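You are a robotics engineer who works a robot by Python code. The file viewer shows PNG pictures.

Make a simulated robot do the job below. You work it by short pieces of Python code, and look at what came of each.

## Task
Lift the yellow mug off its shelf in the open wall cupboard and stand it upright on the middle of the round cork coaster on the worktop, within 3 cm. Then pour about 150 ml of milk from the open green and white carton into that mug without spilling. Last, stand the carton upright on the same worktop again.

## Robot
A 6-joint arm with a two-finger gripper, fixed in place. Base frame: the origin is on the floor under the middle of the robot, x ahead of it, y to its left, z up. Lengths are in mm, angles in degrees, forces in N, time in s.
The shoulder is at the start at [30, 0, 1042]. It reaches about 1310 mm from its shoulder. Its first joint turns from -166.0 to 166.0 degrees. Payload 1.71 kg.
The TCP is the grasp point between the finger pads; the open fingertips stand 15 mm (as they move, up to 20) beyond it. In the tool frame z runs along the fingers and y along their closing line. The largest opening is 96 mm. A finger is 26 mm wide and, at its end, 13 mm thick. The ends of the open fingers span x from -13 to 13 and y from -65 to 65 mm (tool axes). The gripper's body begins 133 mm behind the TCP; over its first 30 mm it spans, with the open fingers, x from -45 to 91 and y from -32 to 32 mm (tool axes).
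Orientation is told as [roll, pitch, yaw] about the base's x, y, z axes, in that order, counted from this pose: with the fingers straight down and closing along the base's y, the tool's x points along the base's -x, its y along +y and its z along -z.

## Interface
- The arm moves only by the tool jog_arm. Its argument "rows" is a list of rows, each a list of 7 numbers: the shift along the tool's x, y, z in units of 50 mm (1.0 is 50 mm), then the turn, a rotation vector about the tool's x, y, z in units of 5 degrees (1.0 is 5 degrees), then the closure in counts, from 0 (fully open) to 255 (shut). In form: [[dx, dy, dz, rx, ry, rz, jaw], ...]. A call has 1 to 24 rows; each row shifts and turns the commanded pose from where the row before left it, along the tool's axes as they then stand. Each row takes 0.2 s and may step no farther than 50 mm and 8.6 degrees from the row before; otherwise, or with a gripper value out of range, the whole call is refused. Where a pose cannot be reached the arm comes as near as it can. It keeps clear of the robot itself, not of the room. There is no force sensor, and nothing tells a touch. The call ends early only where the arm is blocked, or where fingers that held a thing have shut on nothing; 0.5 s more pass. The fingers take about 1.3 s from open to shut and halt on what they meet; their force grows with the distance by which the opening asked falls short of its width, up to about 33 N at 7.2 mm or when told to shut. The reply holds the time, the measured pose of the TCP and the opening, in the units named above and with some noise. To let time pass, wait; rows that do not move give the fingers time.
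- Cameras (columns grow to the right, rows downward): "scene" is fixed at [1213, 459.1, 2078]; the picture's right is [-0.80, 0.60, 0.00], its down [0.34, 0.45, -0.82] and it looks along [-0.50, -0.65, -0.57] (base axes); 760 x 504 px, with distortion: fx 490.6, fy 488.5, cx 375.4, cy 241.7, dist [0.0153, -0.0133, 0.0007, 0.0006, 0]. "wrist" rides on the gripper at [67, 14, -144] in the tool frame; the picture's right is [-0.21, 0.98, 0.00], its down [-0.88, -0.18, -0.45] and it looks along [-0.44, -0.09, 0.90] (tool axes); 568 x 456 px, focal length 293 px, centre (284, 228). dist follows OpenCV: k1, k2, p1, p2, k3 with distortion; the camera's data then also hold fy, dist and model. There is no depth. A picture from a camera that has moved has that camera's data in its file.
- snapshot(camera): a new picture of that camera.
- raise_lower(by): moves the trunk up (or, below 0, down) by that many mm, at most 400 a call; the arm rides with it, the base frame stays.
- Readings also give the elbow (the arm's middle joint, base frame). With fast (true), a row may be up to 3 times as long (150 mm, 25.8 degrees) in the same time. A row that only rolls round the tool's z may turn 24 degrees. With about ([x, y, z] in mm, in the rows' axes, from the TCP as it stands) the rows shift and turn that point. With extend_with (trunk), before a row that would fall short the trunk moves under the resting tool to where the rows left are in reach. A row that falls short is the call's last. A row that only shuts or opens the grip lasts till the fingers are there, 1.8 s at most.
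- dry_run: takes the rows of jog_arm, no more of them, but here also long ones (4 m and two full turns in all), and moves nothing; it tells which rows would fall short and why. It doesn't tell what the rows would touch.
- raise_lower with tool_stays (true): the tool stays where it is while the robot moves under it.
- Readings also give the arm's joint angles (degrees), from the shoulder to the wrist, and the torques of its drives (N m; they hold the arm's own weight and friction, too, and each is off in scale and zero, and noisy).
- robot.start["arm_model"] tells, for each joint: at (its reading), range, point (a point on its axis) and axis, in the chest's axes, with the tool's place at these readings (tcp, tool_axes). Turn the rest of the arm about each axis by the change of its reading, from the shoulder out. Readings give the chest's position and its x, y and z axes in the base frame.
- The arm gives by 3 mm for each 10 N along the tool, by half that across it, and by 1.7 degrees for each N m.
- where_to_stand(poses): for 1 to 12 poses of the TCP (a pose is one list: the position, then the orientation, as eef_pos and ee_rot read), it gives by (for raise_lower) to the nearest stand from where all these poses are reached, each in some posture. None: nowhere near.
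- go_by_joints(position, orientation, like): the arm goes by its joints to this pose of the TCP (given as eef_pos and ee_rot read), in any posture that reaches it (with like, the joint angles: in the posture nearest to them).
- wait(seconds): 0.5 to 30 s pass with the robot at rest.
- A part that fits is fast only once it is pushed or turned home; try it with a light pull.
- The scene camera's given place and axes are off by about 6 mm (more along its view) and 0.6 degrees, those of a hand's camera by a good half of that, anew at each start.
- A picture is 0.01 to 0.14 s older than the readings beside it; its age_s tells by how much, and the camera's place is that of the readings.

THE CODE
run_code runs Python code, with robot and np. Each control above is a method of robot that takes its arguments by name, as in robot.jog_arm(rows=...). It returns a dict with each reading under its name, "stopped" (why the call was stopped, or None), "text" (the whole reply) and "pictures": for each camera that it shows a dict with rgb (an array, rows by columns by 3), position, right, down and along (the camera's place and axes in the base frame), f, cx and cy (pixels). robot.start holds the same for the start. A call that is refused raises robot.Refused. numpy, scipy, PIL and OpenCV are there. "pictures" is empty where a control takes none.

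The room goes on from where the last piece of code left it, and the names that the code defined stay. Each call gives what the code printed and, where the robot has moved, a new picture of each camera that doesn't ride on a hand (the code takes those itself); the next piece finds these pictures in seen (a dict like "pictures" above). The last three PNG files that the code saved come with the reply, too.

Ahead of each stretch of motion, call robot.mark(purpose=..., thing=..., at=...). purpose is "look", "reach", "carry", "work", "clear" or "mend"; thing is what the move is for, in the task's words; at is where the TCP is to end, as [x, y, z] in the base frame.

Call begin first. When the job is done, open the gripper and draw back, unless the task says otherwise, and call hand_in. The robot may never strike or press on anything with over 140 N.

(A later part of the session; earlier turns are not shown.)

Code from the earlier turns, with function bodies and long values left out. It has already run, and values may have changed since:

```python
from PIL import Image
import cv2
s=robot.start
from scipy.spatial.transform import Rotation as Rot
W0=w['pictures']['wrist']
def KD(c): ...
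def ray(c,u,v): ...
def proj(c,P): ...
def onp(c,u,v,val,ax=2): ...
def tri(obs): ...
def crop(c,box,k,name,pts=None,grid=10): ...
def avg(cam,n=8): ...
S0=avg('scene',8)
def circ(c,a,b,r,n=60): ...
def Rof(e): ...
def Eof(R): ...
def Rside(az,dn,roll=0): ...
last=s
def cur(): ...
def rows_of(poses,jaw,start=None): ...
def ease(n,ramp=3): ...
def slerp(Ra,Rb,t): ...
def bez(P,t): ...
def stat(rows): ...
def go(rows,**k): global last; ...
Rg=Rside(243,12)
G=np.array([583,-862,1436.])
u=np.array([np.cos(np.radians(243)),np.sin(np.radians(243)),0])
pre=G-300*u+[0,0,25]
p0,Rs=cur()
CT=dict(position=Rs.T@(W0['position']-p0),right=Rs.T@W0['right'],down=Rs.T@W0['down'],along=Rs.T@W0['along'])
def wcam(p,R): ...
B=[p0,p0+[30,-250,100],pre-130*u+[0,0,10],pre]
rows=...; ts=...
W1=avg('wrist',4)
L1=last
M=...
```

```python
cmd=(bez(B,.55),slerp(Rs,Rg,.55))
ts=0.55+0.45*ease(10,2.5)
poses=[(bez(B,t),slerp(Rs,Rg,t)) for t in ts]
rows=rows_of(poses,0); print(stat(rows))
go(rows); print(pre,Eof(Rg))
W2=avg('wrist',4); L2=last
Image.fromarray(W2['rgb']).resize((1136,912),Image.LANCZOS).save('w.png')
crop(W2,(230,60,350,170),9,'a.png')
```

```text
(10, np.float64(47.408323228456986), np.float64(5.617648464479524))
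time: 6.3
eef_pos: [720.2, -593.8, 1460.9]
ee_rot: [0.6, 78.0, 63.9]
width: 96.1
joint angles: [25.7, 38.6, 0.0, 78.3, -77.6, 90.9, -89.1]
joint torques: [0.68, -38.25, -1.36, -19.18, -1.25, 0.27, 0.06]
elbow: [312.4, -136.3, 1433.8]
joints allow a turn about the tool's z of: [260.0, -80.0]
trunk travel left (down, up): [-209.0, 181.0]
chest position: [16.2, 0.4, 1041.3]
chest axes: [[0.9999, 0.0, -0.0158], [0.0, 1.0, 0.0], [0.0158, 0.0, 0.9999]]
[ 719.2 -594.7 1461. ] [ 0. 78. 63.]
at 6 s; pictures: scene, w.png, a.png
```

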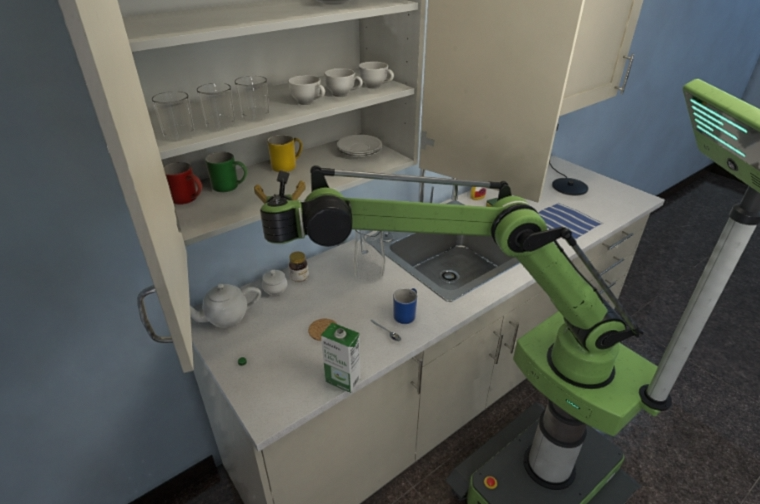

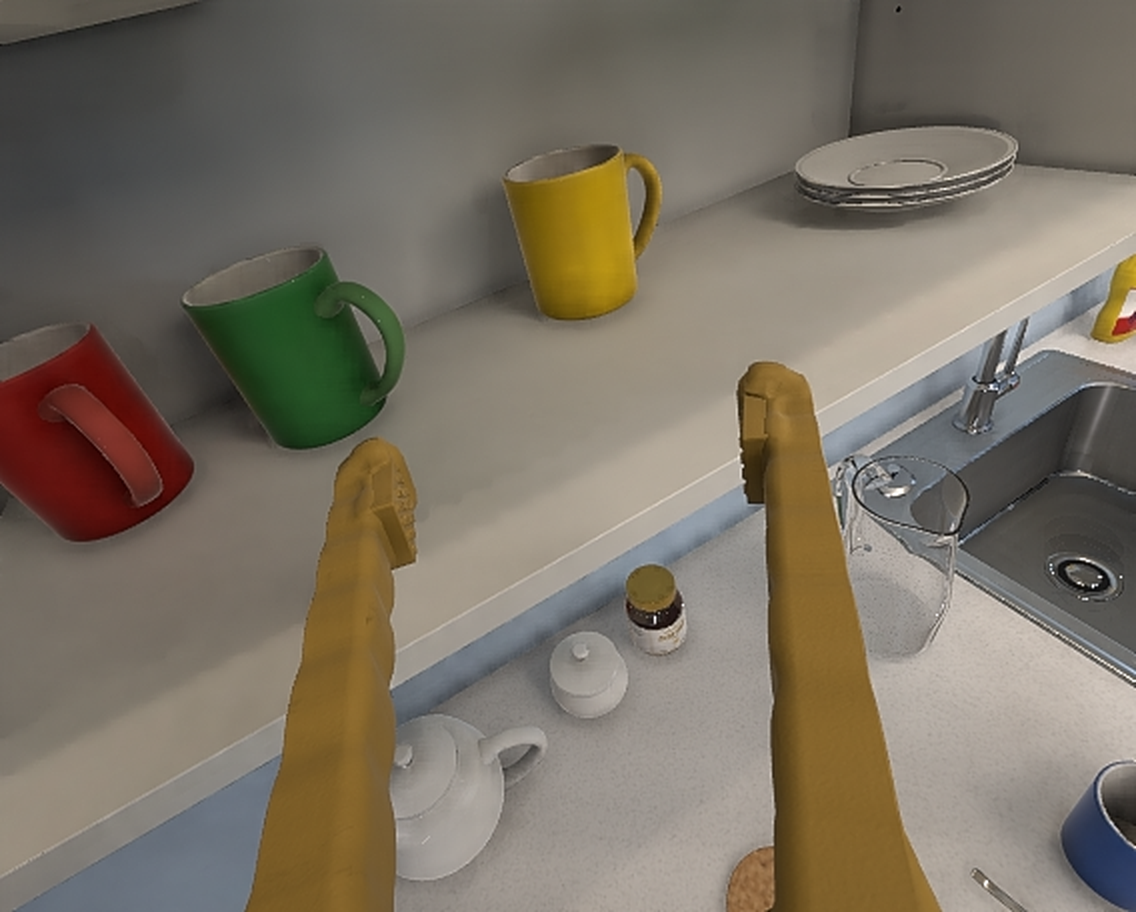

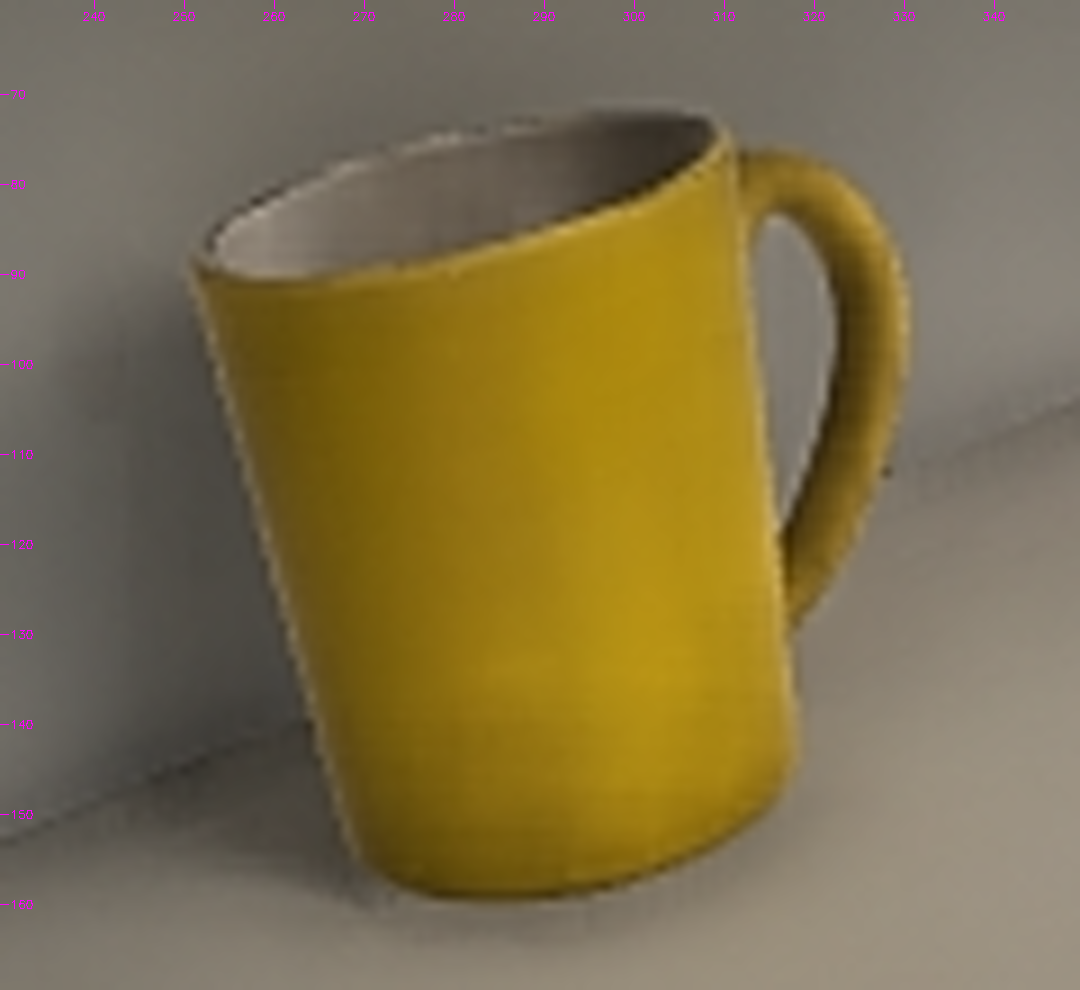

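```python
from scipy.optimize import least_squares
RAW={'S':(S0,None),'W0':(W0,Rof(s['ee_rot'])),'W1':(W1,Rof(L1['ee_rot'])),'W2':(W2,Rof(L2['ee_rot']))}
def corr(c,Rt,x):
    c=dict(c)
    if Rt is None: dp,dr=x[0:3],x[3:6]
    else: dp,dr=Rt@x[6:9],Rt@x[9:12]
    Q=Rot.from_rotvec(dr,degrees=True).as_matrix()
    c['position']=c['position']+dp
    for k in('right','down','along'): c[k]=Q@c[k]
    return c
OB={'corner':dict(S=(256.5,444.5),W1=(306.2,392.3),W0=(86,316)),'cornerb':dict(S=(258,451),W0=(93.5,307)),
't1':dict(S=(321,334.5),W1=(301,254.3)),'t2':dict(S=(348.3,346),W1=(358,252)),'t3':dict(S=(358.5,332.5),W1=(356,216)),'t4':dict(S=(331.5,322),W1=(301,220)),
'b2':dict(S=(350.3,392.3),W1=(365.7,266.2),W0=(9,190)),'spout':dict(S=(339.7,330.7),W1=(326.6,234)),
'coaster':dict(S=(322.8,328.7),W1=(276.5,196.8)),'cap':dict(S=(241.6,360.3),W1=(218,292.7)),
'spoon':dict(S=(370.7,319.7),W1=(322,149.5),W2=(487.3,435.8)),'tea':dict(S=(219.7,285.5),W1=(125.5,234),W2=(201.3,376.3)),
'sugar':dict(S=(272,271),W1=(169.5,164.5),W2=(290.3,325.3)),'jam':dict(S=(296.5,255),W1=(182,124),W2=(325.3,292.3)),'drain':dict(S=(448.7,275),W1=(354.3,20.3),W2=(540.8,286.8)),
'mugtop':dict(S=(280,139.7),W2=(281,81.8))}
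def bundle():
    ks=list(OB); X0=np.concatenate([np.zeros(12)]+[tri([(RAW[c][0],*p) for c,p in OB[k].items()])[0] for k in ks])
    def res(x):
        C={c:corr(*RAW[c],x) for c in RAW}
        r=[x[:12]/np.array([5,5,5,.4,.4,.4,2.5,2.5,2.5,.25,.25,.25])]
        for i,k in enumerate(ks):
            for c,p in OB[k].items(): r.append((proj(C[c],x[12+3*i:15+3*i])[0]-p)/.5)
        return np.concatenate(r)
    o=least_squares(res,X0,loss='soft_l1'); print('cam',o.x[:12],'rms',np.sqrt(np.mean(o.fun[12:]**2))*.5)
    return o.x[:12],{k:o.x[12+3*i:15+3*i] for i,k in enumerate(ks)}
XC,PT=bundle()
for k,v in PT.items(): print(k,v)
C={c:corr(*RAW[c],XC) for c in RAW}
ex,ey,ez=np.eye(3)
def pdist(poly,pts): 
    h=cv2.convexHull((poly*100).astype(np.float32)); return np.array([cv2.pointPolygonTest(h,(float(p[0]*100),float(p[1]*100)),True)/100 for p in pts])
def mugpts(m): 
    return circ([m[0],m[1],m[3]],ex,ey,m[4],120),np.vstack([circ([m[0],m[1],m[2]+4],ex,ey,m[4],120),circ([m[0],m[1],m[2]],ex,ey,m[4]-4,120)])
MO={'W2':dict(rim=[(250.8,88.5),(262,92),(280,90),(300,83.3),(311,76),(302,71.8),(280,74.3),(260,81)],sil=[(254,100),(260,122),(265.5,141),(268.8,153),(276,158.3),(286,159.6),(300,157.6),(312,152),(318,144),(317.4,133),(315.7,115),(313.3,95)]),
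'S':dict(rim=[(267,140.5),(279,145.3),(293.4,139),(281,134.5)],sil=[(268.7,150),(270.5,162),(274,169.8),(283,172),(292,169.6),(295.3,164),(294.7,150)])}
def fitmug(m0):
    def res(m):
        a,b=mugpts(m);r=[]
        for c,o in MO.items():
            r+=list(pdist(proj(C[c],a),o['rim']))+list(pdist(proj(C[c],np.vstack([a,b])),o['sil']))
        return np.array(r)
    o=least_squares(res,m0,diff_step=1e-4,x_scale=1); print(o.x,o.fun); return o.x
mg=fitmug([585,-860,1380,1472,39])
print('shelf edge',[onp(C['W2'],*p,mg[2]) for p in [(0,437),(197,327),(370,227),(567,117)]],[onp(C['S'],*p,mg[2]) for p in [(413,159.5),(186,239.5)]],[onp(C['W1'],*p,mg[2]) for p in [(0,195),(108,0)]])
print('back',onp(C['W2'],230,153,mg[2]),onp(C['W2'],349,104,mg[2]))
print('handle',tri([(C['S'],302.5,145),(C['W2'],330.5,95)]))
```

```text
cam [-2.34 -9.18 -1.6   0.18 -0.16 -0.56  0.67  0.99  0.26 -0.18 -0.02  0.  ] rms 0.20907123886905218
corner [1000.53 -328.01  908.19]
cornerb [1000.93 -327.79  880.17]
t1 [ 749.27 -393.17 1101.77]
t2 [ 712.37 -312.14 1101.06]
t3 [ 660.58 -336.46 1099.74]
t4 [ 696.56 -418.93 1097.19]
b2 [ 712.99 -314.09  908.88]
spout [ 704.85 -365.23 1110.85]
coaster [ 637.29 -575.01  910.23]
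cap [ 909.87 -609.71  915.5 ]
spoon [ 488.15 -512.5   911.75]
tea [ 864.92 -817.16 1052.7 ]
sugar [ 670.68 -839.89 1005.35]
jam [ 560.36 -861.63 1008.92]
drain [ -58.71 -673.07  730.42]
mugtop [ 578.   -848.01 1469.62]
[ 579.19 -846.05 1377.84 1470.62   38.94] [-0.8  -0.49 -0.85 -0.24 -0.43 -0.44 -0.82 -0.67 -0.44 -0.    0.68  0.78 -0.03 -0.16 -0.44 -0.3   0.79  0.94  0.27  0.03  0.03 -0.41 -0.68 -0.21
  0.47  0.63  0.63  0.01 -0.08  0.03 -0.82]
shelf edge [array([ 924.71, -636.37, 1377.84]), array([ 792.23, -634.31, 1377.84]), array([ 623.05, -635.27, 1377.84]), array([ 323.69, -631.69, 1377.84])] [array([ 217.05, -635.47, 1377.84]), array([ 969.03, -635.96, 1377.84])] [array([ 825.39, -632.92, 1377.84]), array([ 582.43, -628.7 , 1377.84])]
back [ 654.91 -921.88 1377.84] [ 413.06 -922.23 1377.84]
handle (array([ 497.39, -856.44, 1427.49]), [np.float64(0.09964344999925767), np.float64(0.0996434499991635)])
at 6 s; pictures: none, as the robot has not moved
```

```python
S2=corr(avg('scene',6),None,XC)
p,R=cur(); wc=p-252*R[:,2]; print(wc)
crop(S2,(240,150,370,260),9,'a.png',pts=proj(S2,np.linspace(p,wc,12)))
print('shelf2 under edge',[onp(C['S'],*q,-640,1) for q in [(413,93.5),(162,159)]],[onp(C['W2'],*q,-640,1) for q in [(0,22),(100,0)]])
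print('shelf2 under edge',[onp(C['S'],*q,-650,1) for q in [(413,93.5),(162,159)]],[onp(C['W2'],*q,-922,1) for q in [(0,22),(100,0)]])
def armcam(L,c):
    p=np.array(L['eef_pos']);R=Rof(L['ee_rot']);wc=p-252*R[:,2]
    Q=Rot.from_euler('z',-L['joint angles'][0],degrees=True).as_matrix()
    c=dict(c); c['position']=Q.T@(c['position']-wc)
    for k in('right','down','along'): c[k]=Q.T@c[k]
    return c
A0,A1,A2=[armcam(L,C['S']) for L in (s,L1,L2)]
print('lever rod end',tri([(A0,501,269),(A1,338,172),(A2,316,170)]))
```

```text
[ 831.01 -373.62 1513.29]
shelf2 under edge [array([ 225.88, -640.  , 1596.06]), array([ 972.55, -640.  , 1597.47])] [array([ 790.28, -640.  , 1569.38]), array([ 754.44, -640.  , 1569.33])]
shelf2 under edge [array([ 216.85, -650.  , 1591.65]), array([ 970.36, -650.  , 1593.08])] [array([ 834.21, -922.  , 1591.26]), array([ 737.43, -922.  , 1591.15])]
lever rod end (array([-89.22, -79.19,  70.9 ]), [np.float64(1.4791416037472342), np.float64(1.303502999242987), np.float64(0.8599361501680515)])
at 6 s; pictures: a.png
```

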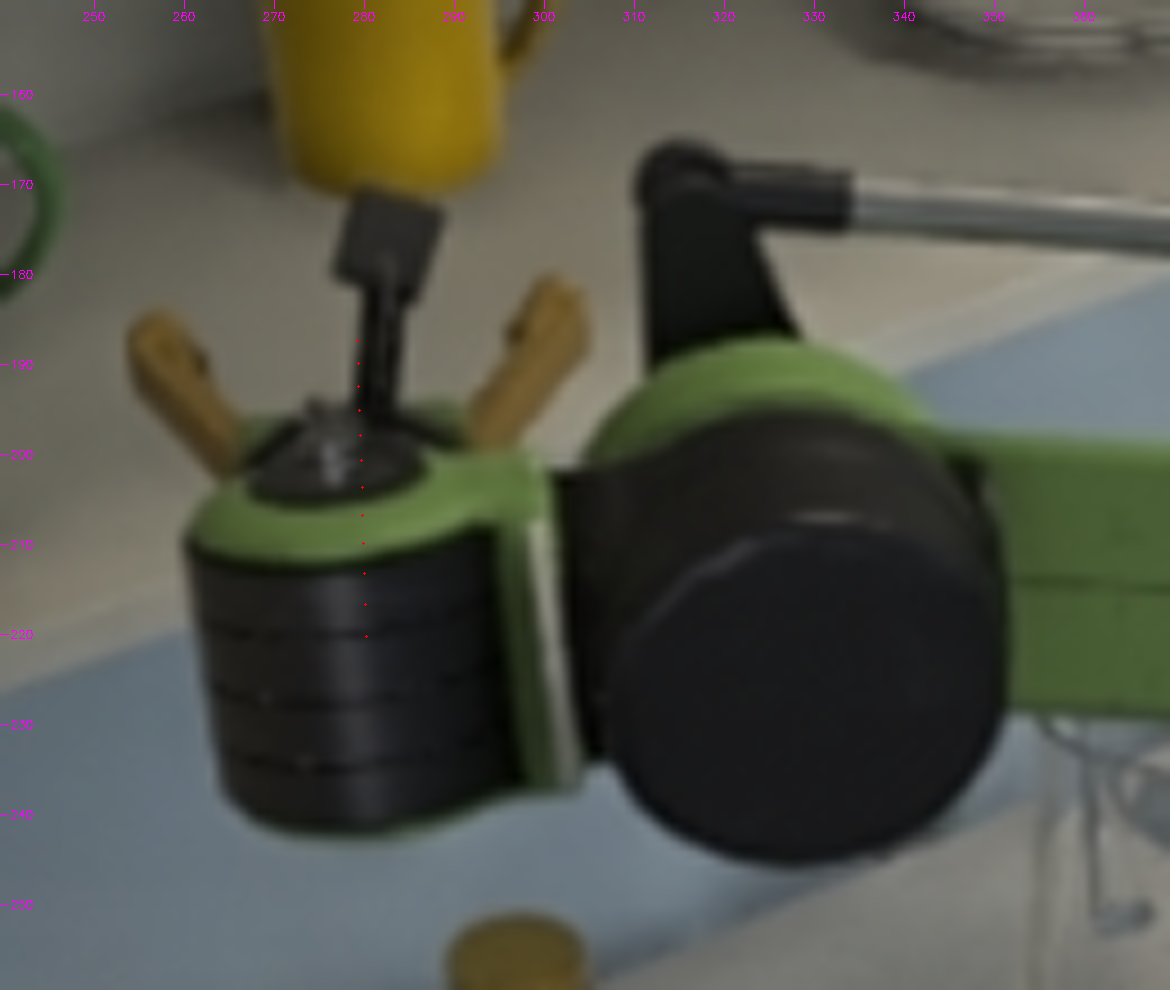

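```python
G=np.array([579.2,-846,1428.]); Rg=Rside(243,11)
p,R=cur(); tgt=G-75*u+[0,0,2]
ts=ease(8,2.5)
rows=rows_of([(bez([p,tgt-80*u+[0,0,2],tgt],t),slerp(R,Rg,t)) for t in ts],0); print(stat(rows))
print(robot.dry_run(rows=rows)['text'])
robot.mark(purpose='reach',thing='yellow mug',at=G.tolist())
go(rows); print(tgt)
W3=avg('wrist',4); L3=last
RAW['W3']=(W3,Rof(L3['ee_rot'])); C['W3']=corr(*RAW['W3'],XC)
a,b=mugpts(mg)
crop(W3,(160,40,420,280),4,'a.png',pts=proj(C['W3'],np.vstack([a,b])),grid=20)
```

```text
(8, np.float64(42.78221240468377), np.float64(0.1830455552127359))
every row is in reach
time: 8.4
eef_pos: [613.1, -779.1, 1429.2]
ee_rot: [0.2, 79.2, 62.9]
width: 96.1
joint angles: [39.7, 39.7, 0.0, 82.2, -78.5, 77.7, -91.7]
joint torques: [0.22, -40.01, -1.4, -19.79, -1.16, 0.16, 0.04]
elbow: [272.7, -205.1, 1429.0]
joints allow a turn about the tool's z of: [260.0, -80.0]
trunk travel left (down, up): [-209.0, 181.0]
chest position: [16.1, 0.4, 1041.3]
chest axes: [[0.9999, 0.0, -0.0158], [0.0, 1.0, 0.0], [0.0158, 0.0, 0.9999]]
[ 613.25 -779.17 1430.  ]
at 8 s; pictures: scene, a.png
```

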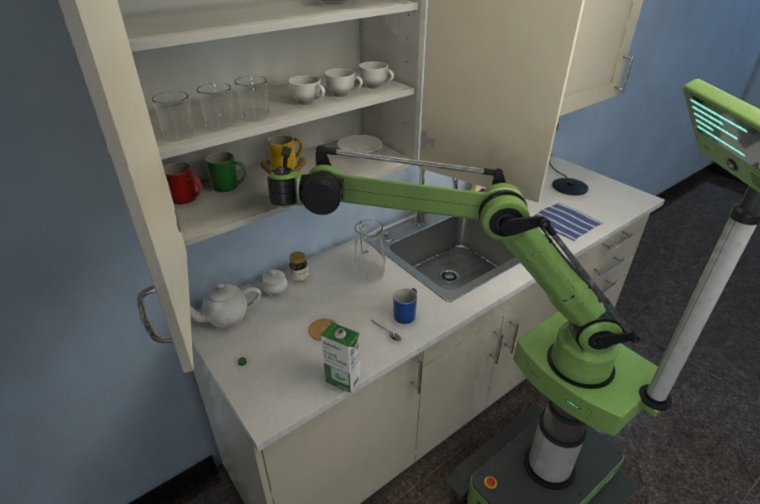

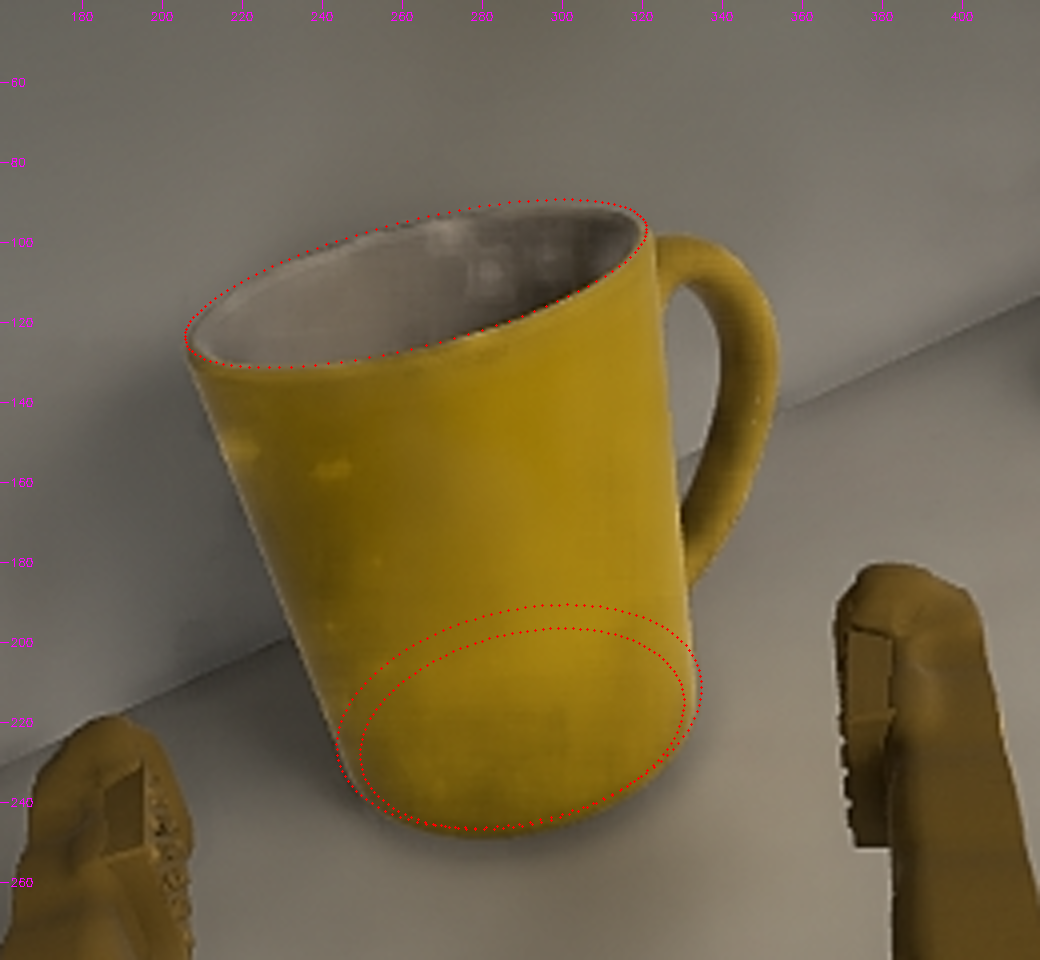

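```python
p,R=cur()
ct=dict(C['W3']); ct['position']=R.T@(ct['position']-p)
for k in('right','down','along'): ct[k]=R.T@ct[k]
print([onp(ct,*q,48,1) for q in [(372,197),(371,219),(373,251)]],[onp(ct,*q,-48,1) for q in [(195,231),(195,251),(207,250),(207,280)]])
G=np.array([579.2,-846,1427.])+1*u
rows=rows_of([(p+(G-p)*t,slerp(R,Rg,t)) for t in ease(5,2.5)],0)+[[0,0,0,0,0,0,255]]
go(rows); print(G)
W4=avg('wrist',4); L4=last
RAW['W4']=(W4,Rof(L4['ee_rot'])); C['W4']=corr(*RAW['W4'],XC)
crop(W4,(120,60,460,380),3,'a.png',pts=proj(C['W4'],np.vstack([a,b])),grid=20)
```

```text
[array([ 8.57, 48.  , -8.93]), array([-6.41, 48.  , -2.76]), array([-27.75,  48.  ,  -0.78])] [array([  3.95, -48.  ,   2.73]), array([ -3.58, -48.  ,  -6.77]), array([-12.48, -48.  ,   9.03]), array([-23.58, -48.  ,  -6.34])]
time: 11.3
eef_pos: [577.7, -845.9, 1428.8]
ee_rot: [0.6, 78.8, 63.7]
width: 80.9
joint angles: [44.5, 42.8, 0.0, 79.9, -77.8, 72.7, -93.0]
joint torques: [-0.94, -40.54, -1.72, -19.4, -1.08, -0.03, 0.05]
elbow: [272.9, -238.5, 1406.2]
joints allow a turn about the tool's z of: [260.0, -70.0]
trunk travel left (down, up): [-209.0, 181.0]
chest position: [16.0, 0.3, 1041.3]
chest axes: [[0.9999, 0.0, -0.0157], [0.0, 1.0, 0.0001], [0.0157, -0.0001, 0.9999]]
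[ 578.75 -846.89 1427.  ]
at 11 s; pictures: scene, a.png
```

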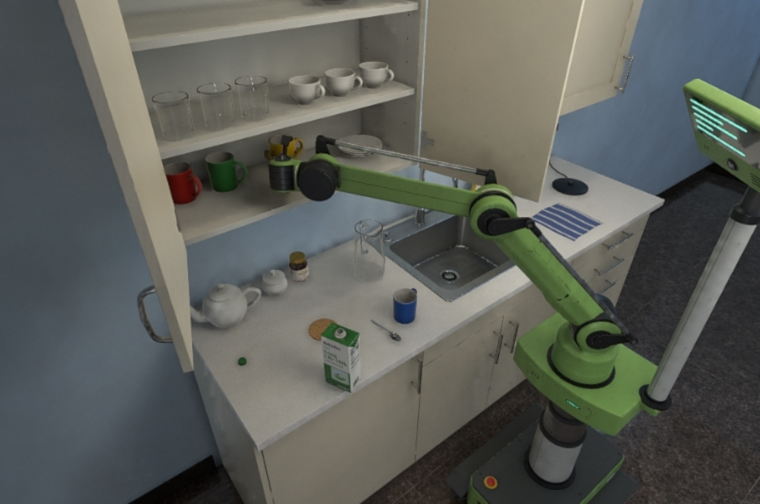

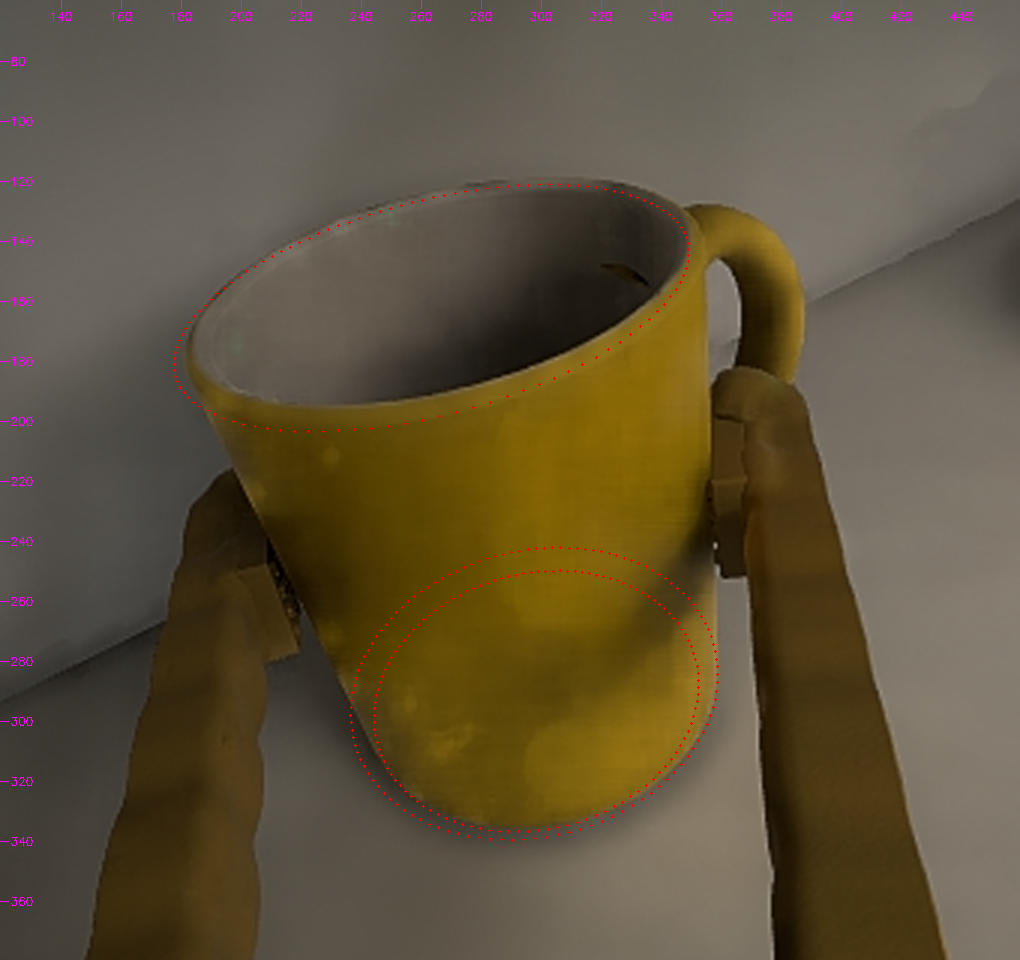

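```python
from scipy.interpolate import PchipInterpolator
def path(K,n,ramp=2.5,wrot=3.):
    K=np.array(K,float)  # x,y,z,az,dn,roll
    d=np.r_[0,np.cumsum(np.sqrt((np.diff(K[:,:3],axis=0)**2).sum(1)+wrot**2*(np.diff(K[:,3:],axis=0)**2).sum(1)))]
    f=PchipInterpolator(d,K); D=f(np.linspace(0,d[-1],600))
    dd=np.r_[0,np.cumsum(np.sqrt((np.diff(D[:,:3],axis=0)**2).sum(1)+wrot**2*(np.diff(D[:,3:],axis=0)**2).sum(1)))]
    Q=np.stack([np.interp(ease(n,ramp)*dd[-1],dd,D[:,i]) for i in range(6)],1)
    return [(q[:3],Rside(*q[3:])) for q in Q]
p,R=cur(); Gm=p.copy()
K=[[*p,243,11,0],[*(p-8*u+[0,0,13]),243,11,0],[*(p-60*u+[0,0,19]),243,11,0],[*(p-240*u+[0,0,20]),243,11,0],[712,-562,1432,246,11,0],[700,-540,1370,256,11,0],[662,-545,1260,280,11,0],[640,-568,1130,295,11,0],[636.5,-573.5,990,296,11,0]]
poses=path(K,24,3)
rows=rows_of(poses,255); print(stat(rows))
for q,Q in poses: print(q,q-252*Q[:,2])
print(robot.dry_run(rows=rows)['text'])
```

```text
(24, np.float64(38.71566685455831), np.float64(7.229032729700866))
[ 579.1  -843.14 1435.9 ] [ 691.41 -622.74 1483.98]
[ 586.98 -827.68 1444.78] [ 699.29 -607.27 1492.86]
[ 602.15 -797.91 1447.67] [ 714.45 -577.51 1495.75]
[ 620.05 -763.59 1448.16] [ 732.36 -543.18 1496.25]
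[ 638.45 -729.53 1448.47] [ 750.75 -509.12 1496.56]
[ 656.64 -695.35 1448.67] [ 768.95 -474.95 1496.76]
[ 673.91 -660.71 1448.78] [ 786.22 -440.3  1496.86]
[ 689.49 -625.27 1448.6 ] [ 801.65 -404.79 1496.68]
[ 703.97 -589.98 1443.1 ] [ 812.28 -367.59 1491.19]
[ 711.65 -557.7  1427.45] [ 809.31 -330.42 1475.53]
[ 705.76 -543.82 1395.32] [ 783.24 -308.9  1443.41]
[ 697.89 -540.03 1362.01] [ 751.27 -298.49 1410.09]
[ 687.24 -540.78 1331.21] [ 711.   -294.55 1379.29]
[ 675.38 -542.26 1301.45] [ 667.96 -295.   1349.54]
[ 664.6  -544.3  1270.08] [ 628.82 -299.53 1318.16]
[ 656.49 -548.03 1236.16] [ 597.65 -307.76 1284.24]
[ 649.25 -555.2  1202.12] [ 569.21 -321.14 1250.2 ]
[ 643.38 -562.95 1166.77] [ 546.74 -335.24 1214.85]
[ 639.96 -568.06 1129.15] [ 535.37 -343.88 1177.23]
[ 638.41 -570.41 1090.56] [ 532.   -347.1  1138.64]
[ 637.26 -572.24 1051.92] [ 529.6  -349.53 1100.  ]
[ 636.67 -573.22 1018.39] [ 528.39 -350.81 1066.47]
[ 636.51 -573.48  997.74] [ 528.09 -351.14 1045.83]
[ 636.5 -573.5  990. ] [ 528.06 -351.17 1038.08]
every row is in reach
at 11 s; pictures: scene
```

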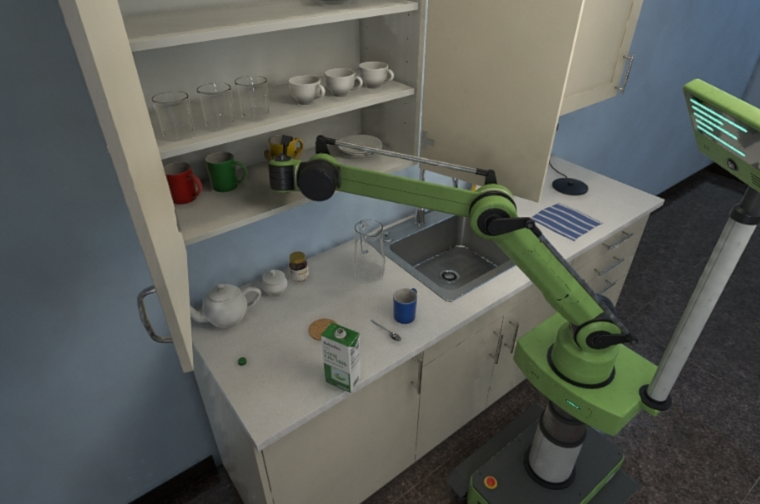

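```python
robot.mark(purpose='carry',thing='yellow mug',at=[636.5,-573.5,963])
go(rows)
def wshot(name,n=4):
    W=avg('wrist',n); RAW[name]=(W,Rof(last['ee_rot'])); C[name]=corr(*RAW[name],XC); return C[name]
def sshot(n=6): return corr(avg('scene',n),None,XC)
W5=wshot('W5'); L5=last; S5=sshot()
Image.fromarray(W5['rgb']).resize((1136,912),Image.LANCZOS).save('w.png')
crop(S5,(280,260,400,370),8,'b.png')
```

```text
time: 13.5
eef_pos: [671.4, -666.5, 1445.5]
ee_rot: [-1.2, 79.2, 61.9]
width: 15.3
joint angles: [31.3, 36.7, 0.0, 82.1, -78.8, 85.5, -89.8]
joint torques: [-0.2, -38.9, -1.21, -19.43, -1.22, 0.16, 0.01]
elbow: [285.0, -153.1, 1442.5]
joints allow a turn about the tool's z of: [260.0, -80.0]
trunk travel left (down, up): [-209.0, 181.0]
chest position: [16.0, 0.1, 1041.3]
chest axes: [[0.9999, 0.0, -0.0156], [0.0, 1.0, 0.0003], [0.0156, -0.0003, 0.9999]]
stopped in row 7: the held thing left the tool; the commanded pose is now the measured one
at 14 s; pictures: scene, w.png, b.png
```

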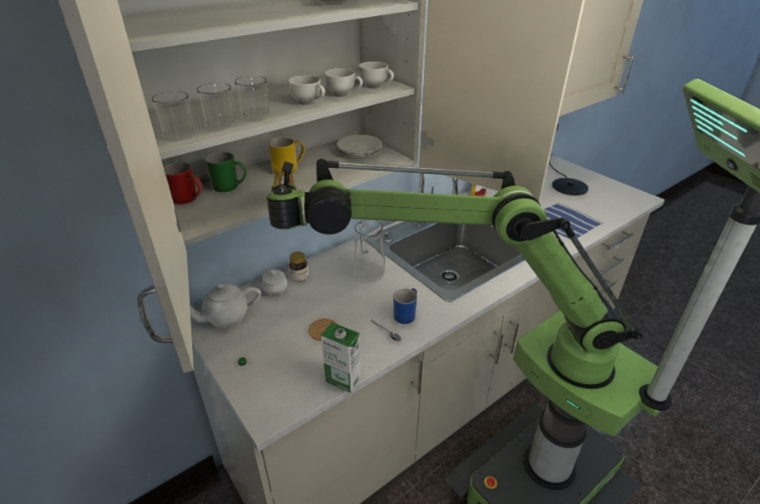

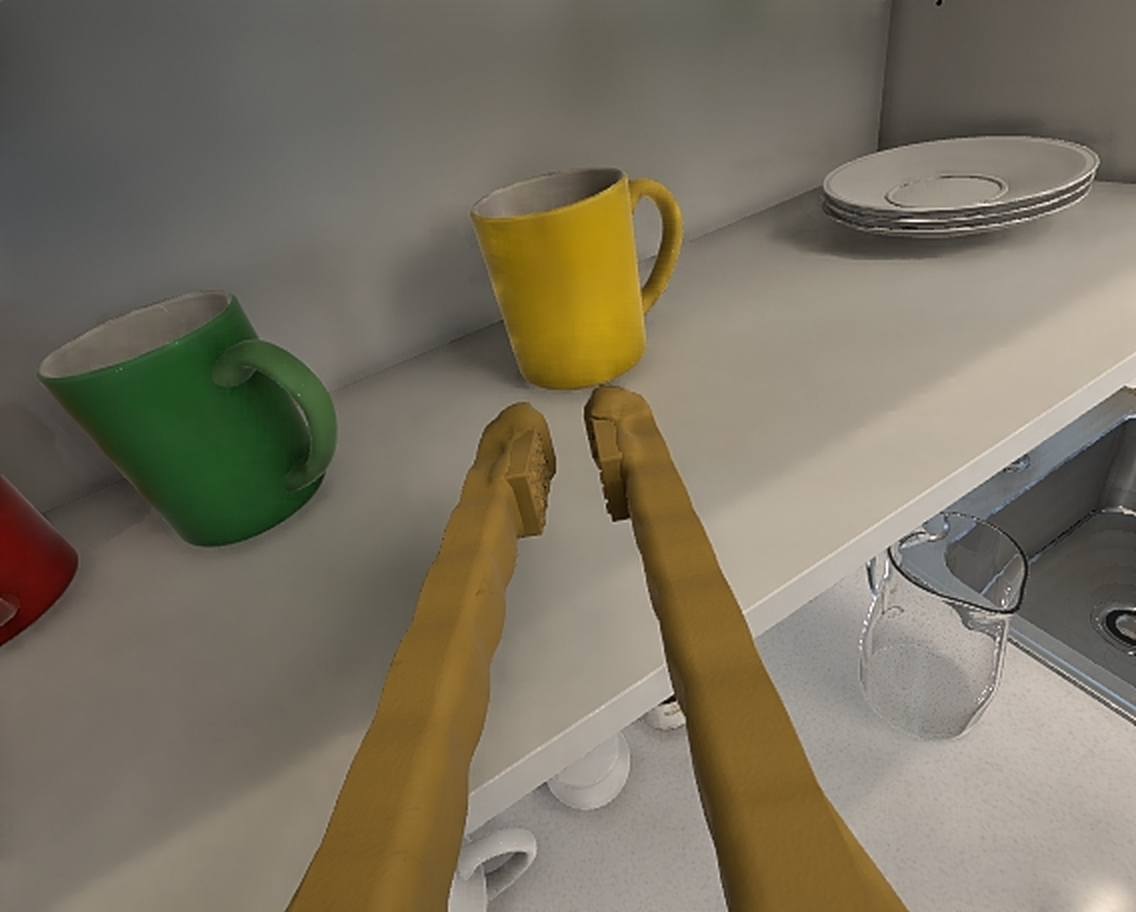

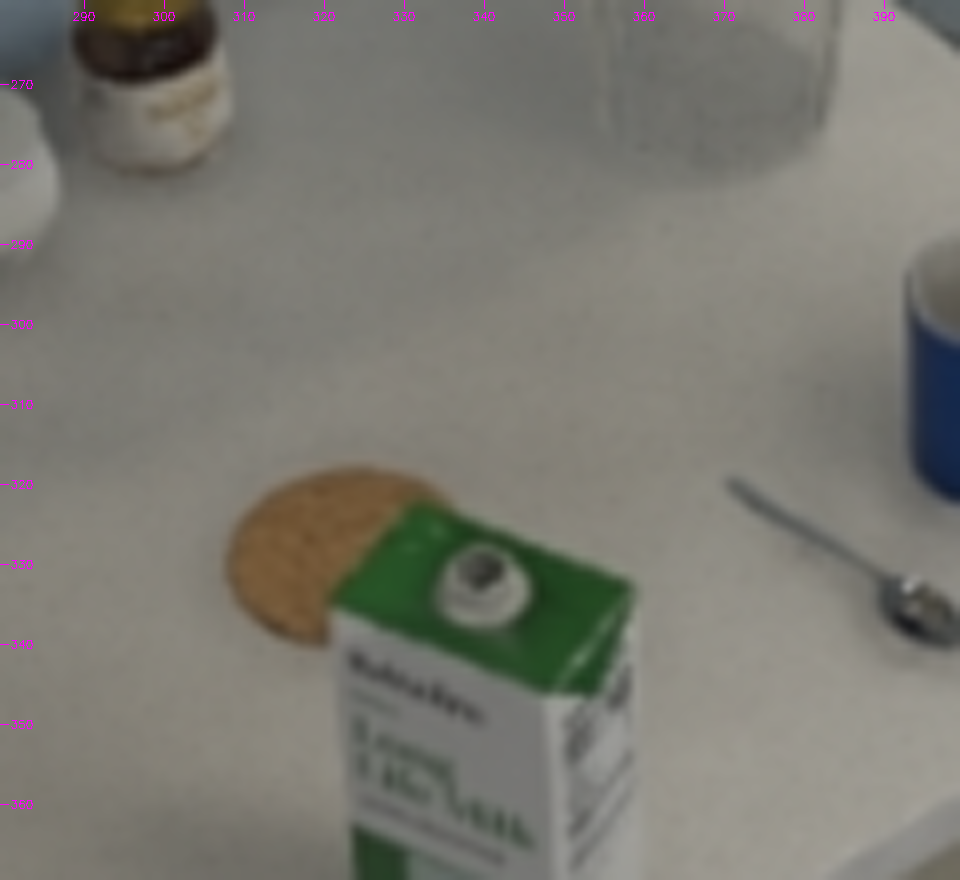

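```python
crop(W5,(225,180,345,290),9,'a.png')
def bright(c,g=1.8): 
    c=dict(c); c['rgb']=np.clip(c['rgb']*g,0,255).astype(np.uint8); return c
crop(bright(W4),(170,110,410,300),5,'b.png',grid=20)
crop(C['W1'],(155,170,420,300),5,'c.png',grid=20)
```

```text
at 14 s; pictures: a.png, b.png, c.png
```

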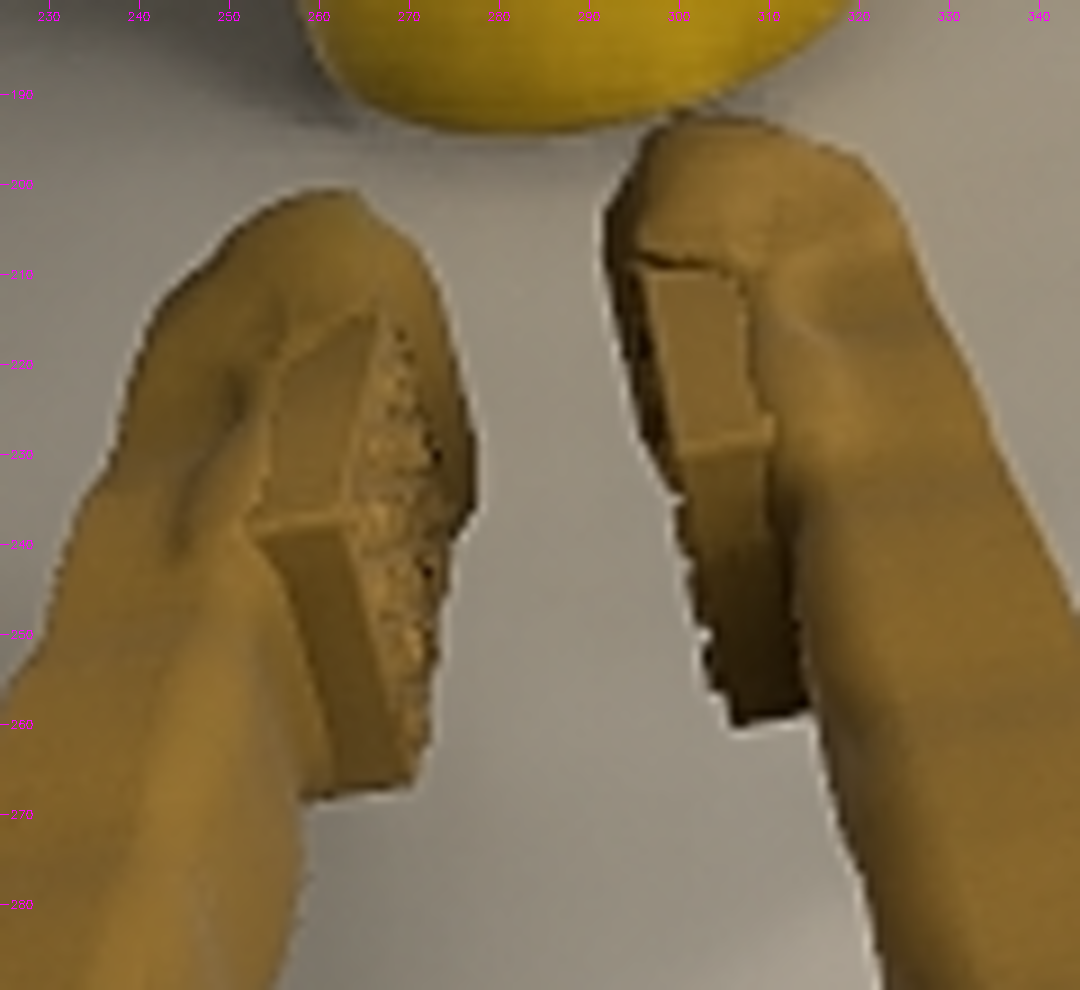

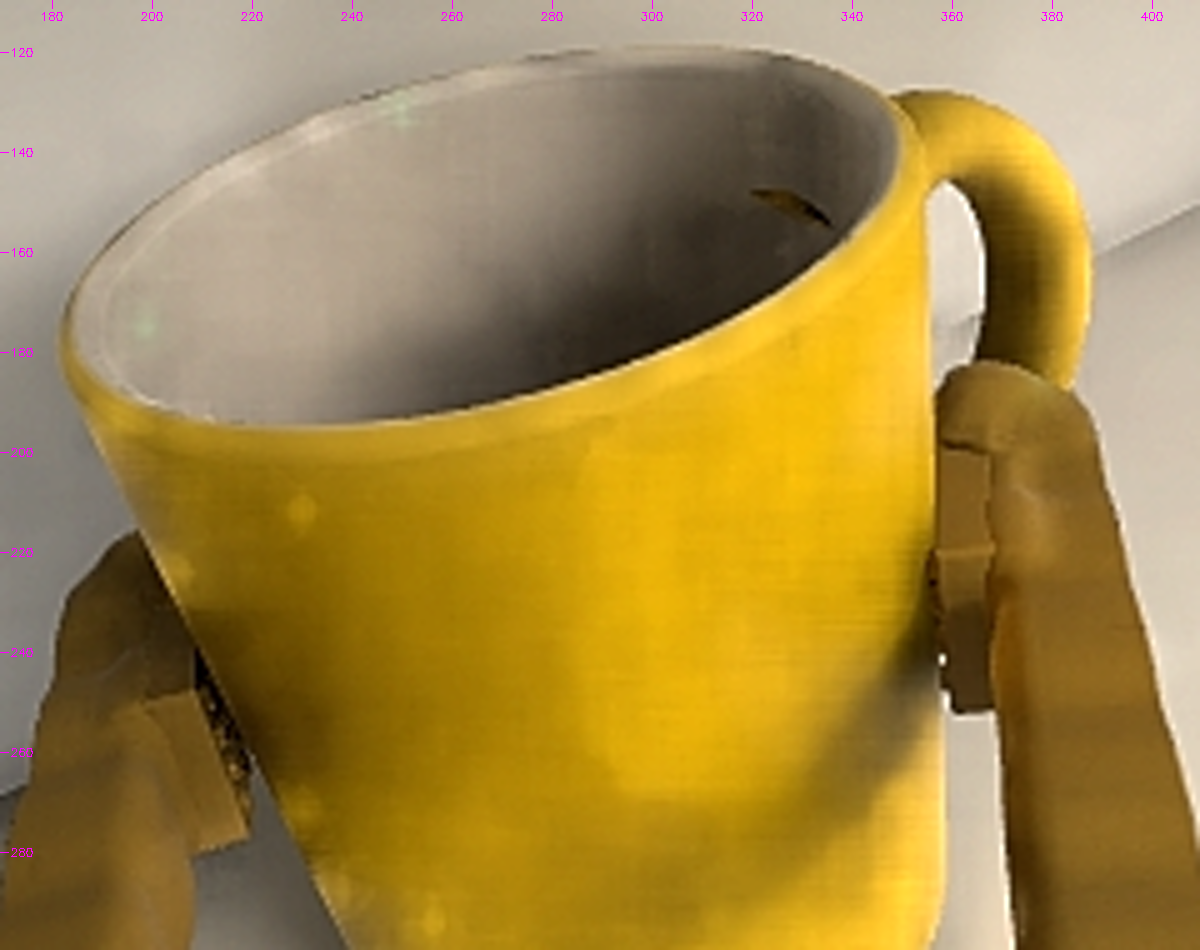

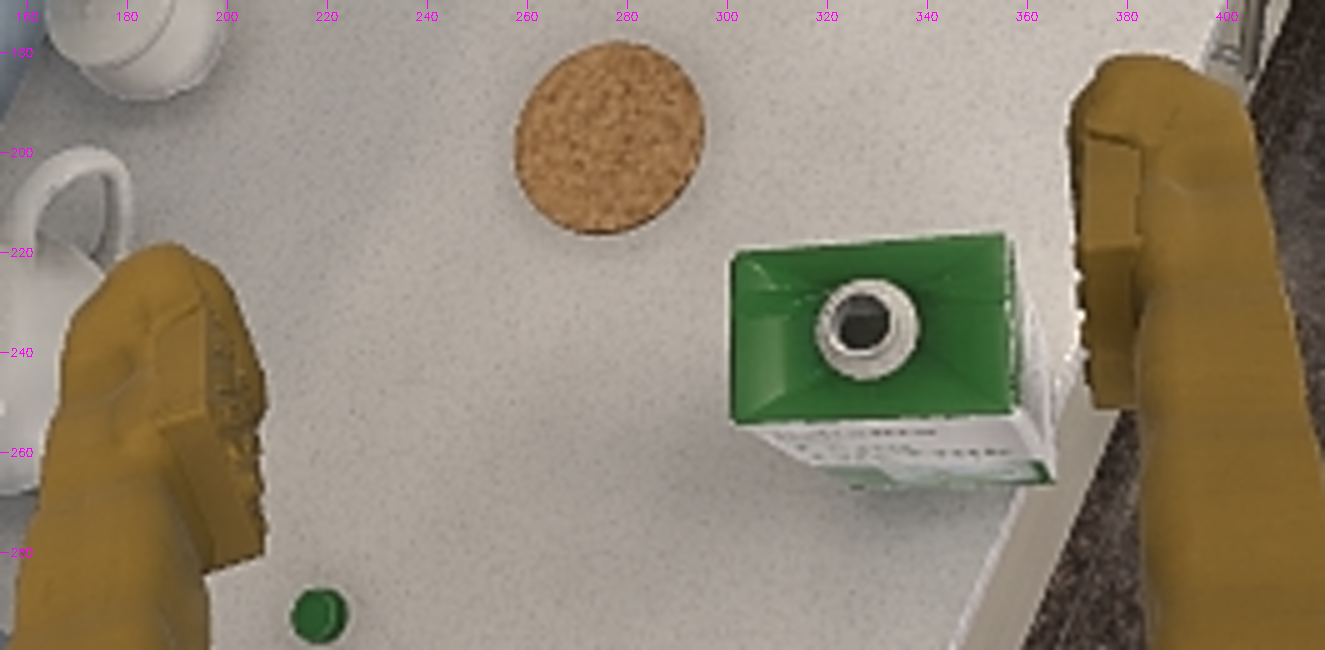

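```python
cm=dict(ct)
for k in('position','right','down','along'): cm[k]=ct[k]*[1,-1,1]
print(ct['position'])
for n,l,r in [('open far top',(195.5,231.3),(371.5,197.5)),('open near top',(195.5,252),(371.3,219)),('open near bot',(207,280.3),(373.5,251)),('open tip',(189,218),(380,180.3)),
 ('grip near top',(208.5,247.7),(357,220)),('grip near bot',(219,277),(360,252)),
 ('shut far top',(266.4,214.5),(296,209.5)),('shut near top',(262.5,237),(300,229)),('shut near bot',(269.5,266.8),(306,260.3))]:
    print(n,tri([(ct,*r),(cm,*l)]))
MO['W3']=dict(rim=[(206,124),(226,132.5),(260,128.5),(300,115.5),(322,97),(303,90.5),(260,95.5),(225,109)],sil=[(213,143),(229,181),(243,220),(252,240),(280,248.8),(310,242.5),(330,226),(333.4,212),(329,170),(326,135)])
mg=fitmug(mg); mg0=mg.copy()
def fitxy(c,o,m0,free=(0,1)):
    def full(x):
        m=np.array(m0,float); h=m[3]-m[2]; m[list(free)]=x
        if 2 in free: m[3]=m[2]+h
        return m
    def res(x):
        a,b=mugpts(full(x))
        return np.r_[pdist(proj(c,a),o['rim']),pdist(proj(c,np.vstack([a,b])),o['sil'])]
    r=least_squares(res,np.array(m0)[list(free)],diff_step=1e-4); print(full(r.x),r.fun); return full(r.x)
m4=fitxy(C['W4'],dict(rim=[(181.5,177),(190,193),(230,200),(280,193),(330,170),(354,143),(340,126),(305,118.3),(250,126.7),(200,151)],sil=[(198,216),(220,263),(238,299),(355.5,180),(358.8,280),(358.3,250),(290,336)]),mg,(0,1,2))
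print('mug in grip: along, side',(m4[:3]-Gm)@u,(m4[:3]-Gm)@Rg[:,1])
crop(W5,(220,70,350,205),8,'a.png')
```

```text
[  66.45   15.72 -144.23]
open far top (array([-2.29, 53.7 , 16.32]), [np.float64(0.18176117295060285), np.float64(0.181761172950597)])
open near top (array([-2.7 , 46.52, -9.89]), [np.float64(0.06047542750692804), np.float64(0.060475427506925084)])
open near bot (array([-20.87,  45.92, -11.06]), [np.float64(0.14969873855164575), np.float64(0.14969873855163876)])
open tip (array([-3.46, 66.92, 44.78]), [np.float64(0.18132193595051152), np.float64(0.1813219359505121)])
grip near top (array([-2.72, 39.76, -7.84]), [np.float64(0.117778965355305), np.float64(0.11777896535530197)])
grip near bot (array([-20.55,  39.04, -10.31]), [np.float64(0.09237692993045987), np.float64(0.09237692993050092)])
shut far top (array([-2.23,  9.19, 20.51]), [np.float64(0.24355724321285407), np.float64(0.24355724321284927)])
shut near top (array([-2.9 , 10.2 , -6.19]), [np.float64(0.2278671076008274), np.float64(0.2278671076008162)])
shut near bot (array([-19.7 ,  10.08, -10.41]), [np.float64(0.020115308211689605), np.float64(0.020115308211678052)])
[ 579.79 -844.1  1377.54 1470.63   38.22] [-1.54 -0.34 -0.59  0.03 -0.45 -0.83 -1.22 -1.14 -1.09 -0.63  0.08  0.34  0.23  0.38  0.19  0.27  1.07  0.8   0.12 -0.12 -0.35 -0.25 -0.78 -0.54
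  0.15  0.31  0.71  0.28  0.16 -0.08 -0.93 -0.86 -0.57 -0.43 -0.28 -1.02  0.23 -0.43  0.57 -0.32  1.75  1.6   0.42 -0.66 -1.05  0.01  1.56  0.87
 -0.38]
[ 577.87 -844.55 1378.68 1471.77   38.22] [-0.19 -1.36 -0.34 -0.9   0.   -2.07  0.55 -0.87 -1.11 -0.39 -0.18 -0.31  0.63 -0.99  1.96  0.58  2.12]
mug in grip: along, side -1.2818652989569213 0.45867740021546594
at 14 s; pictures: a.png
```

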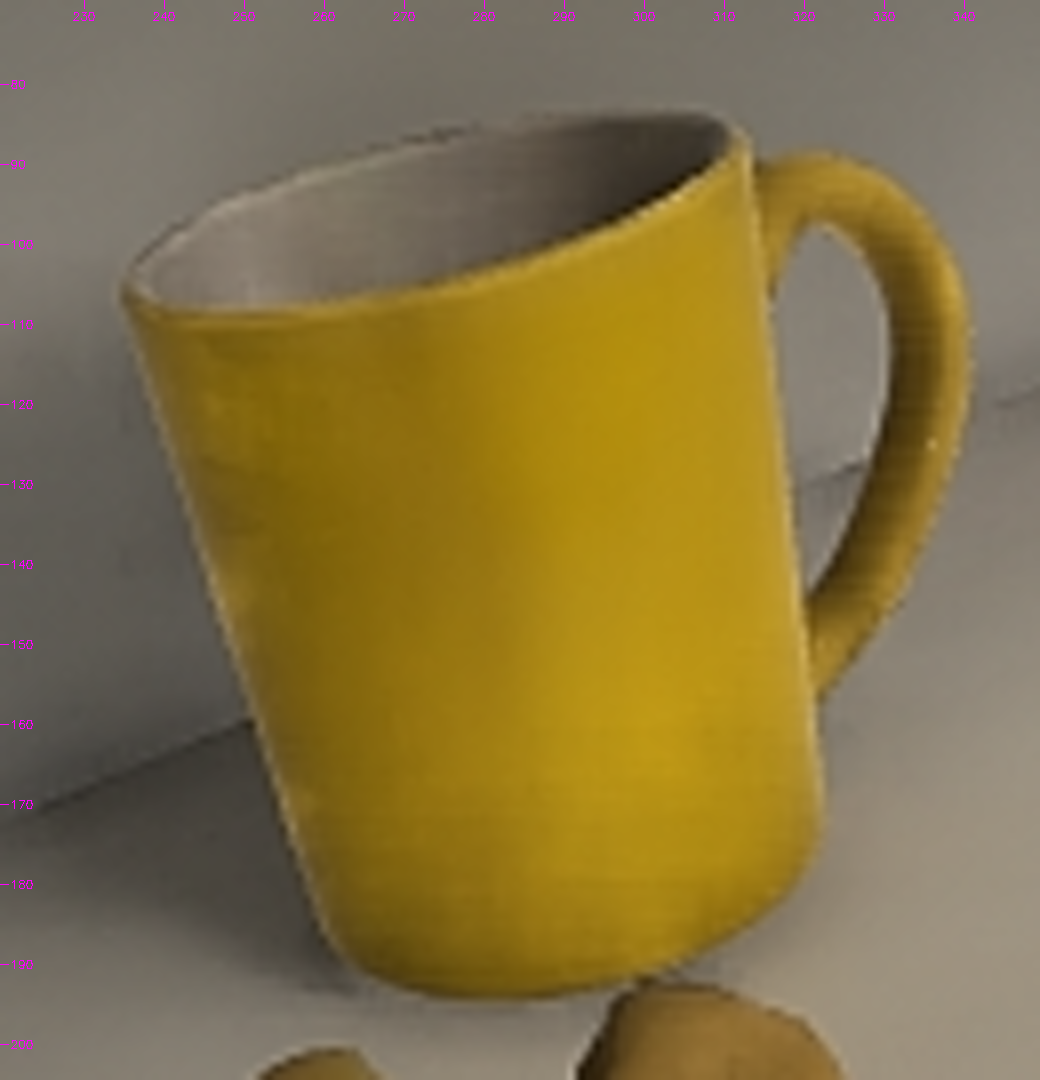

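```python
def hline(c,q,off=(0,0)):
    o,d=ray(c,*q); n=np.array([-d[1],d[0]]);n/=np.linalg.norm(n); return n,n@(o[:2]-off)
Ls=[hline(C['W2'],(326.3,96)),hline(C['W3'],(346.8,131)),hline(C['W4'],(377,165),m4[:2]-mg[:2]),hline(C['S'],(300.6,145.5))]
hc=np.linalg.lstsq(np.array([l[0] for l in Ls]),np.array([l[1] for l in Ls]),rcond=None)[0]; d=hc-mg[:2]
print('handle centre',hc,np.linalg.norm(d),np.degrees(np.arctan2(d[1],d[0]))%360,[l[0]@hc-l[1] for l in Ls])
m5=fitxy(W5,dict(rim=[(234.5,106),(250,110.5),(280,106),(303,96),(313.3,88),(300,83.3),(272,86.3),(247,94.7)],sil=[(240,123),(250,154),(258,180),(266,191.5),(283,194.3),(302,190.8),(318,181.5),(322.5,170),(317.5,122)]),mg)
n,b=hline(W5,(335.8,113))
for Rc in (58,62,66,70):
    aa=np.radians(np.arange(155,230,.5)); e=np.abs((m5[:2]+Rc*np.stack([np.cos(aa),np.sin(aa)],1))@n-b); print(Rc,np.degrees(aa[e.argmin()]))
print('green',onp(W5,112,243,1378),'handle',tri([(C['S'],244.5,172),(W5,158,208),(C['W2'],196,172)]))
for az in (238,234,230,226):
    uu=np.array([np.cos(np.radians(az)),np.sin(np.radians(az)),0]); g=np.array([*m5[:2],1424])+14*uu
    print(az,robot.dry_run(rows=rows_of([(g-90*uu,Rside(az,11)),(g,Rside(az,11)),(g+[0,0,15],Rside(az,11))],0))['text'])
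```

```text
handle centre [ 506.96 -852.42] 73.29428308927773 186.5157468427191 [np.float64(-0.6752636917809696), np.float64(-0.01059364381933392), np.float64(0.27662992440241396), np.float64(0.41453905649677836)]
[ 588.62 -823.2  1377.54 1470.63   38.22] [-1.   -1.07 -1.5  -0.1  -1.22 -0.08 -0.92 -0.93 -0.53  0.29  0.61  0.19  0.78  0.62 -0.05  1.02 -0.6 ]
58 155.0
62 165.5
66 173.5
70 179.0
green [ 792.43 -858.55 1378.  ] handle (array([ 730.45, -788.7 , 1427.28]), [np.float64(2.684898287094397), np.float64(1.229360402838733), np.float64(1.458419588662117)])
238 every row is in reach
234 every row is in reach
230 would fall short: row 3 (row 3: the arm is stretched; short by 7.0 mm and 0.0 degrees; the last pose is in reach with the trunk moved by 50.0 mm; with extend_with the robot looks for a place from which the rows are in reach)
226 would fall short: row 1, 2, 3 (row 1: the arm is stretched; short by 24.0 mm and 4.0 degrees; the last pose is in reach with the trunk moved by 50.0 mm; with extend_with the robot looks for a place from which the rows are in reach)
at 14 s; pictures: scene
```

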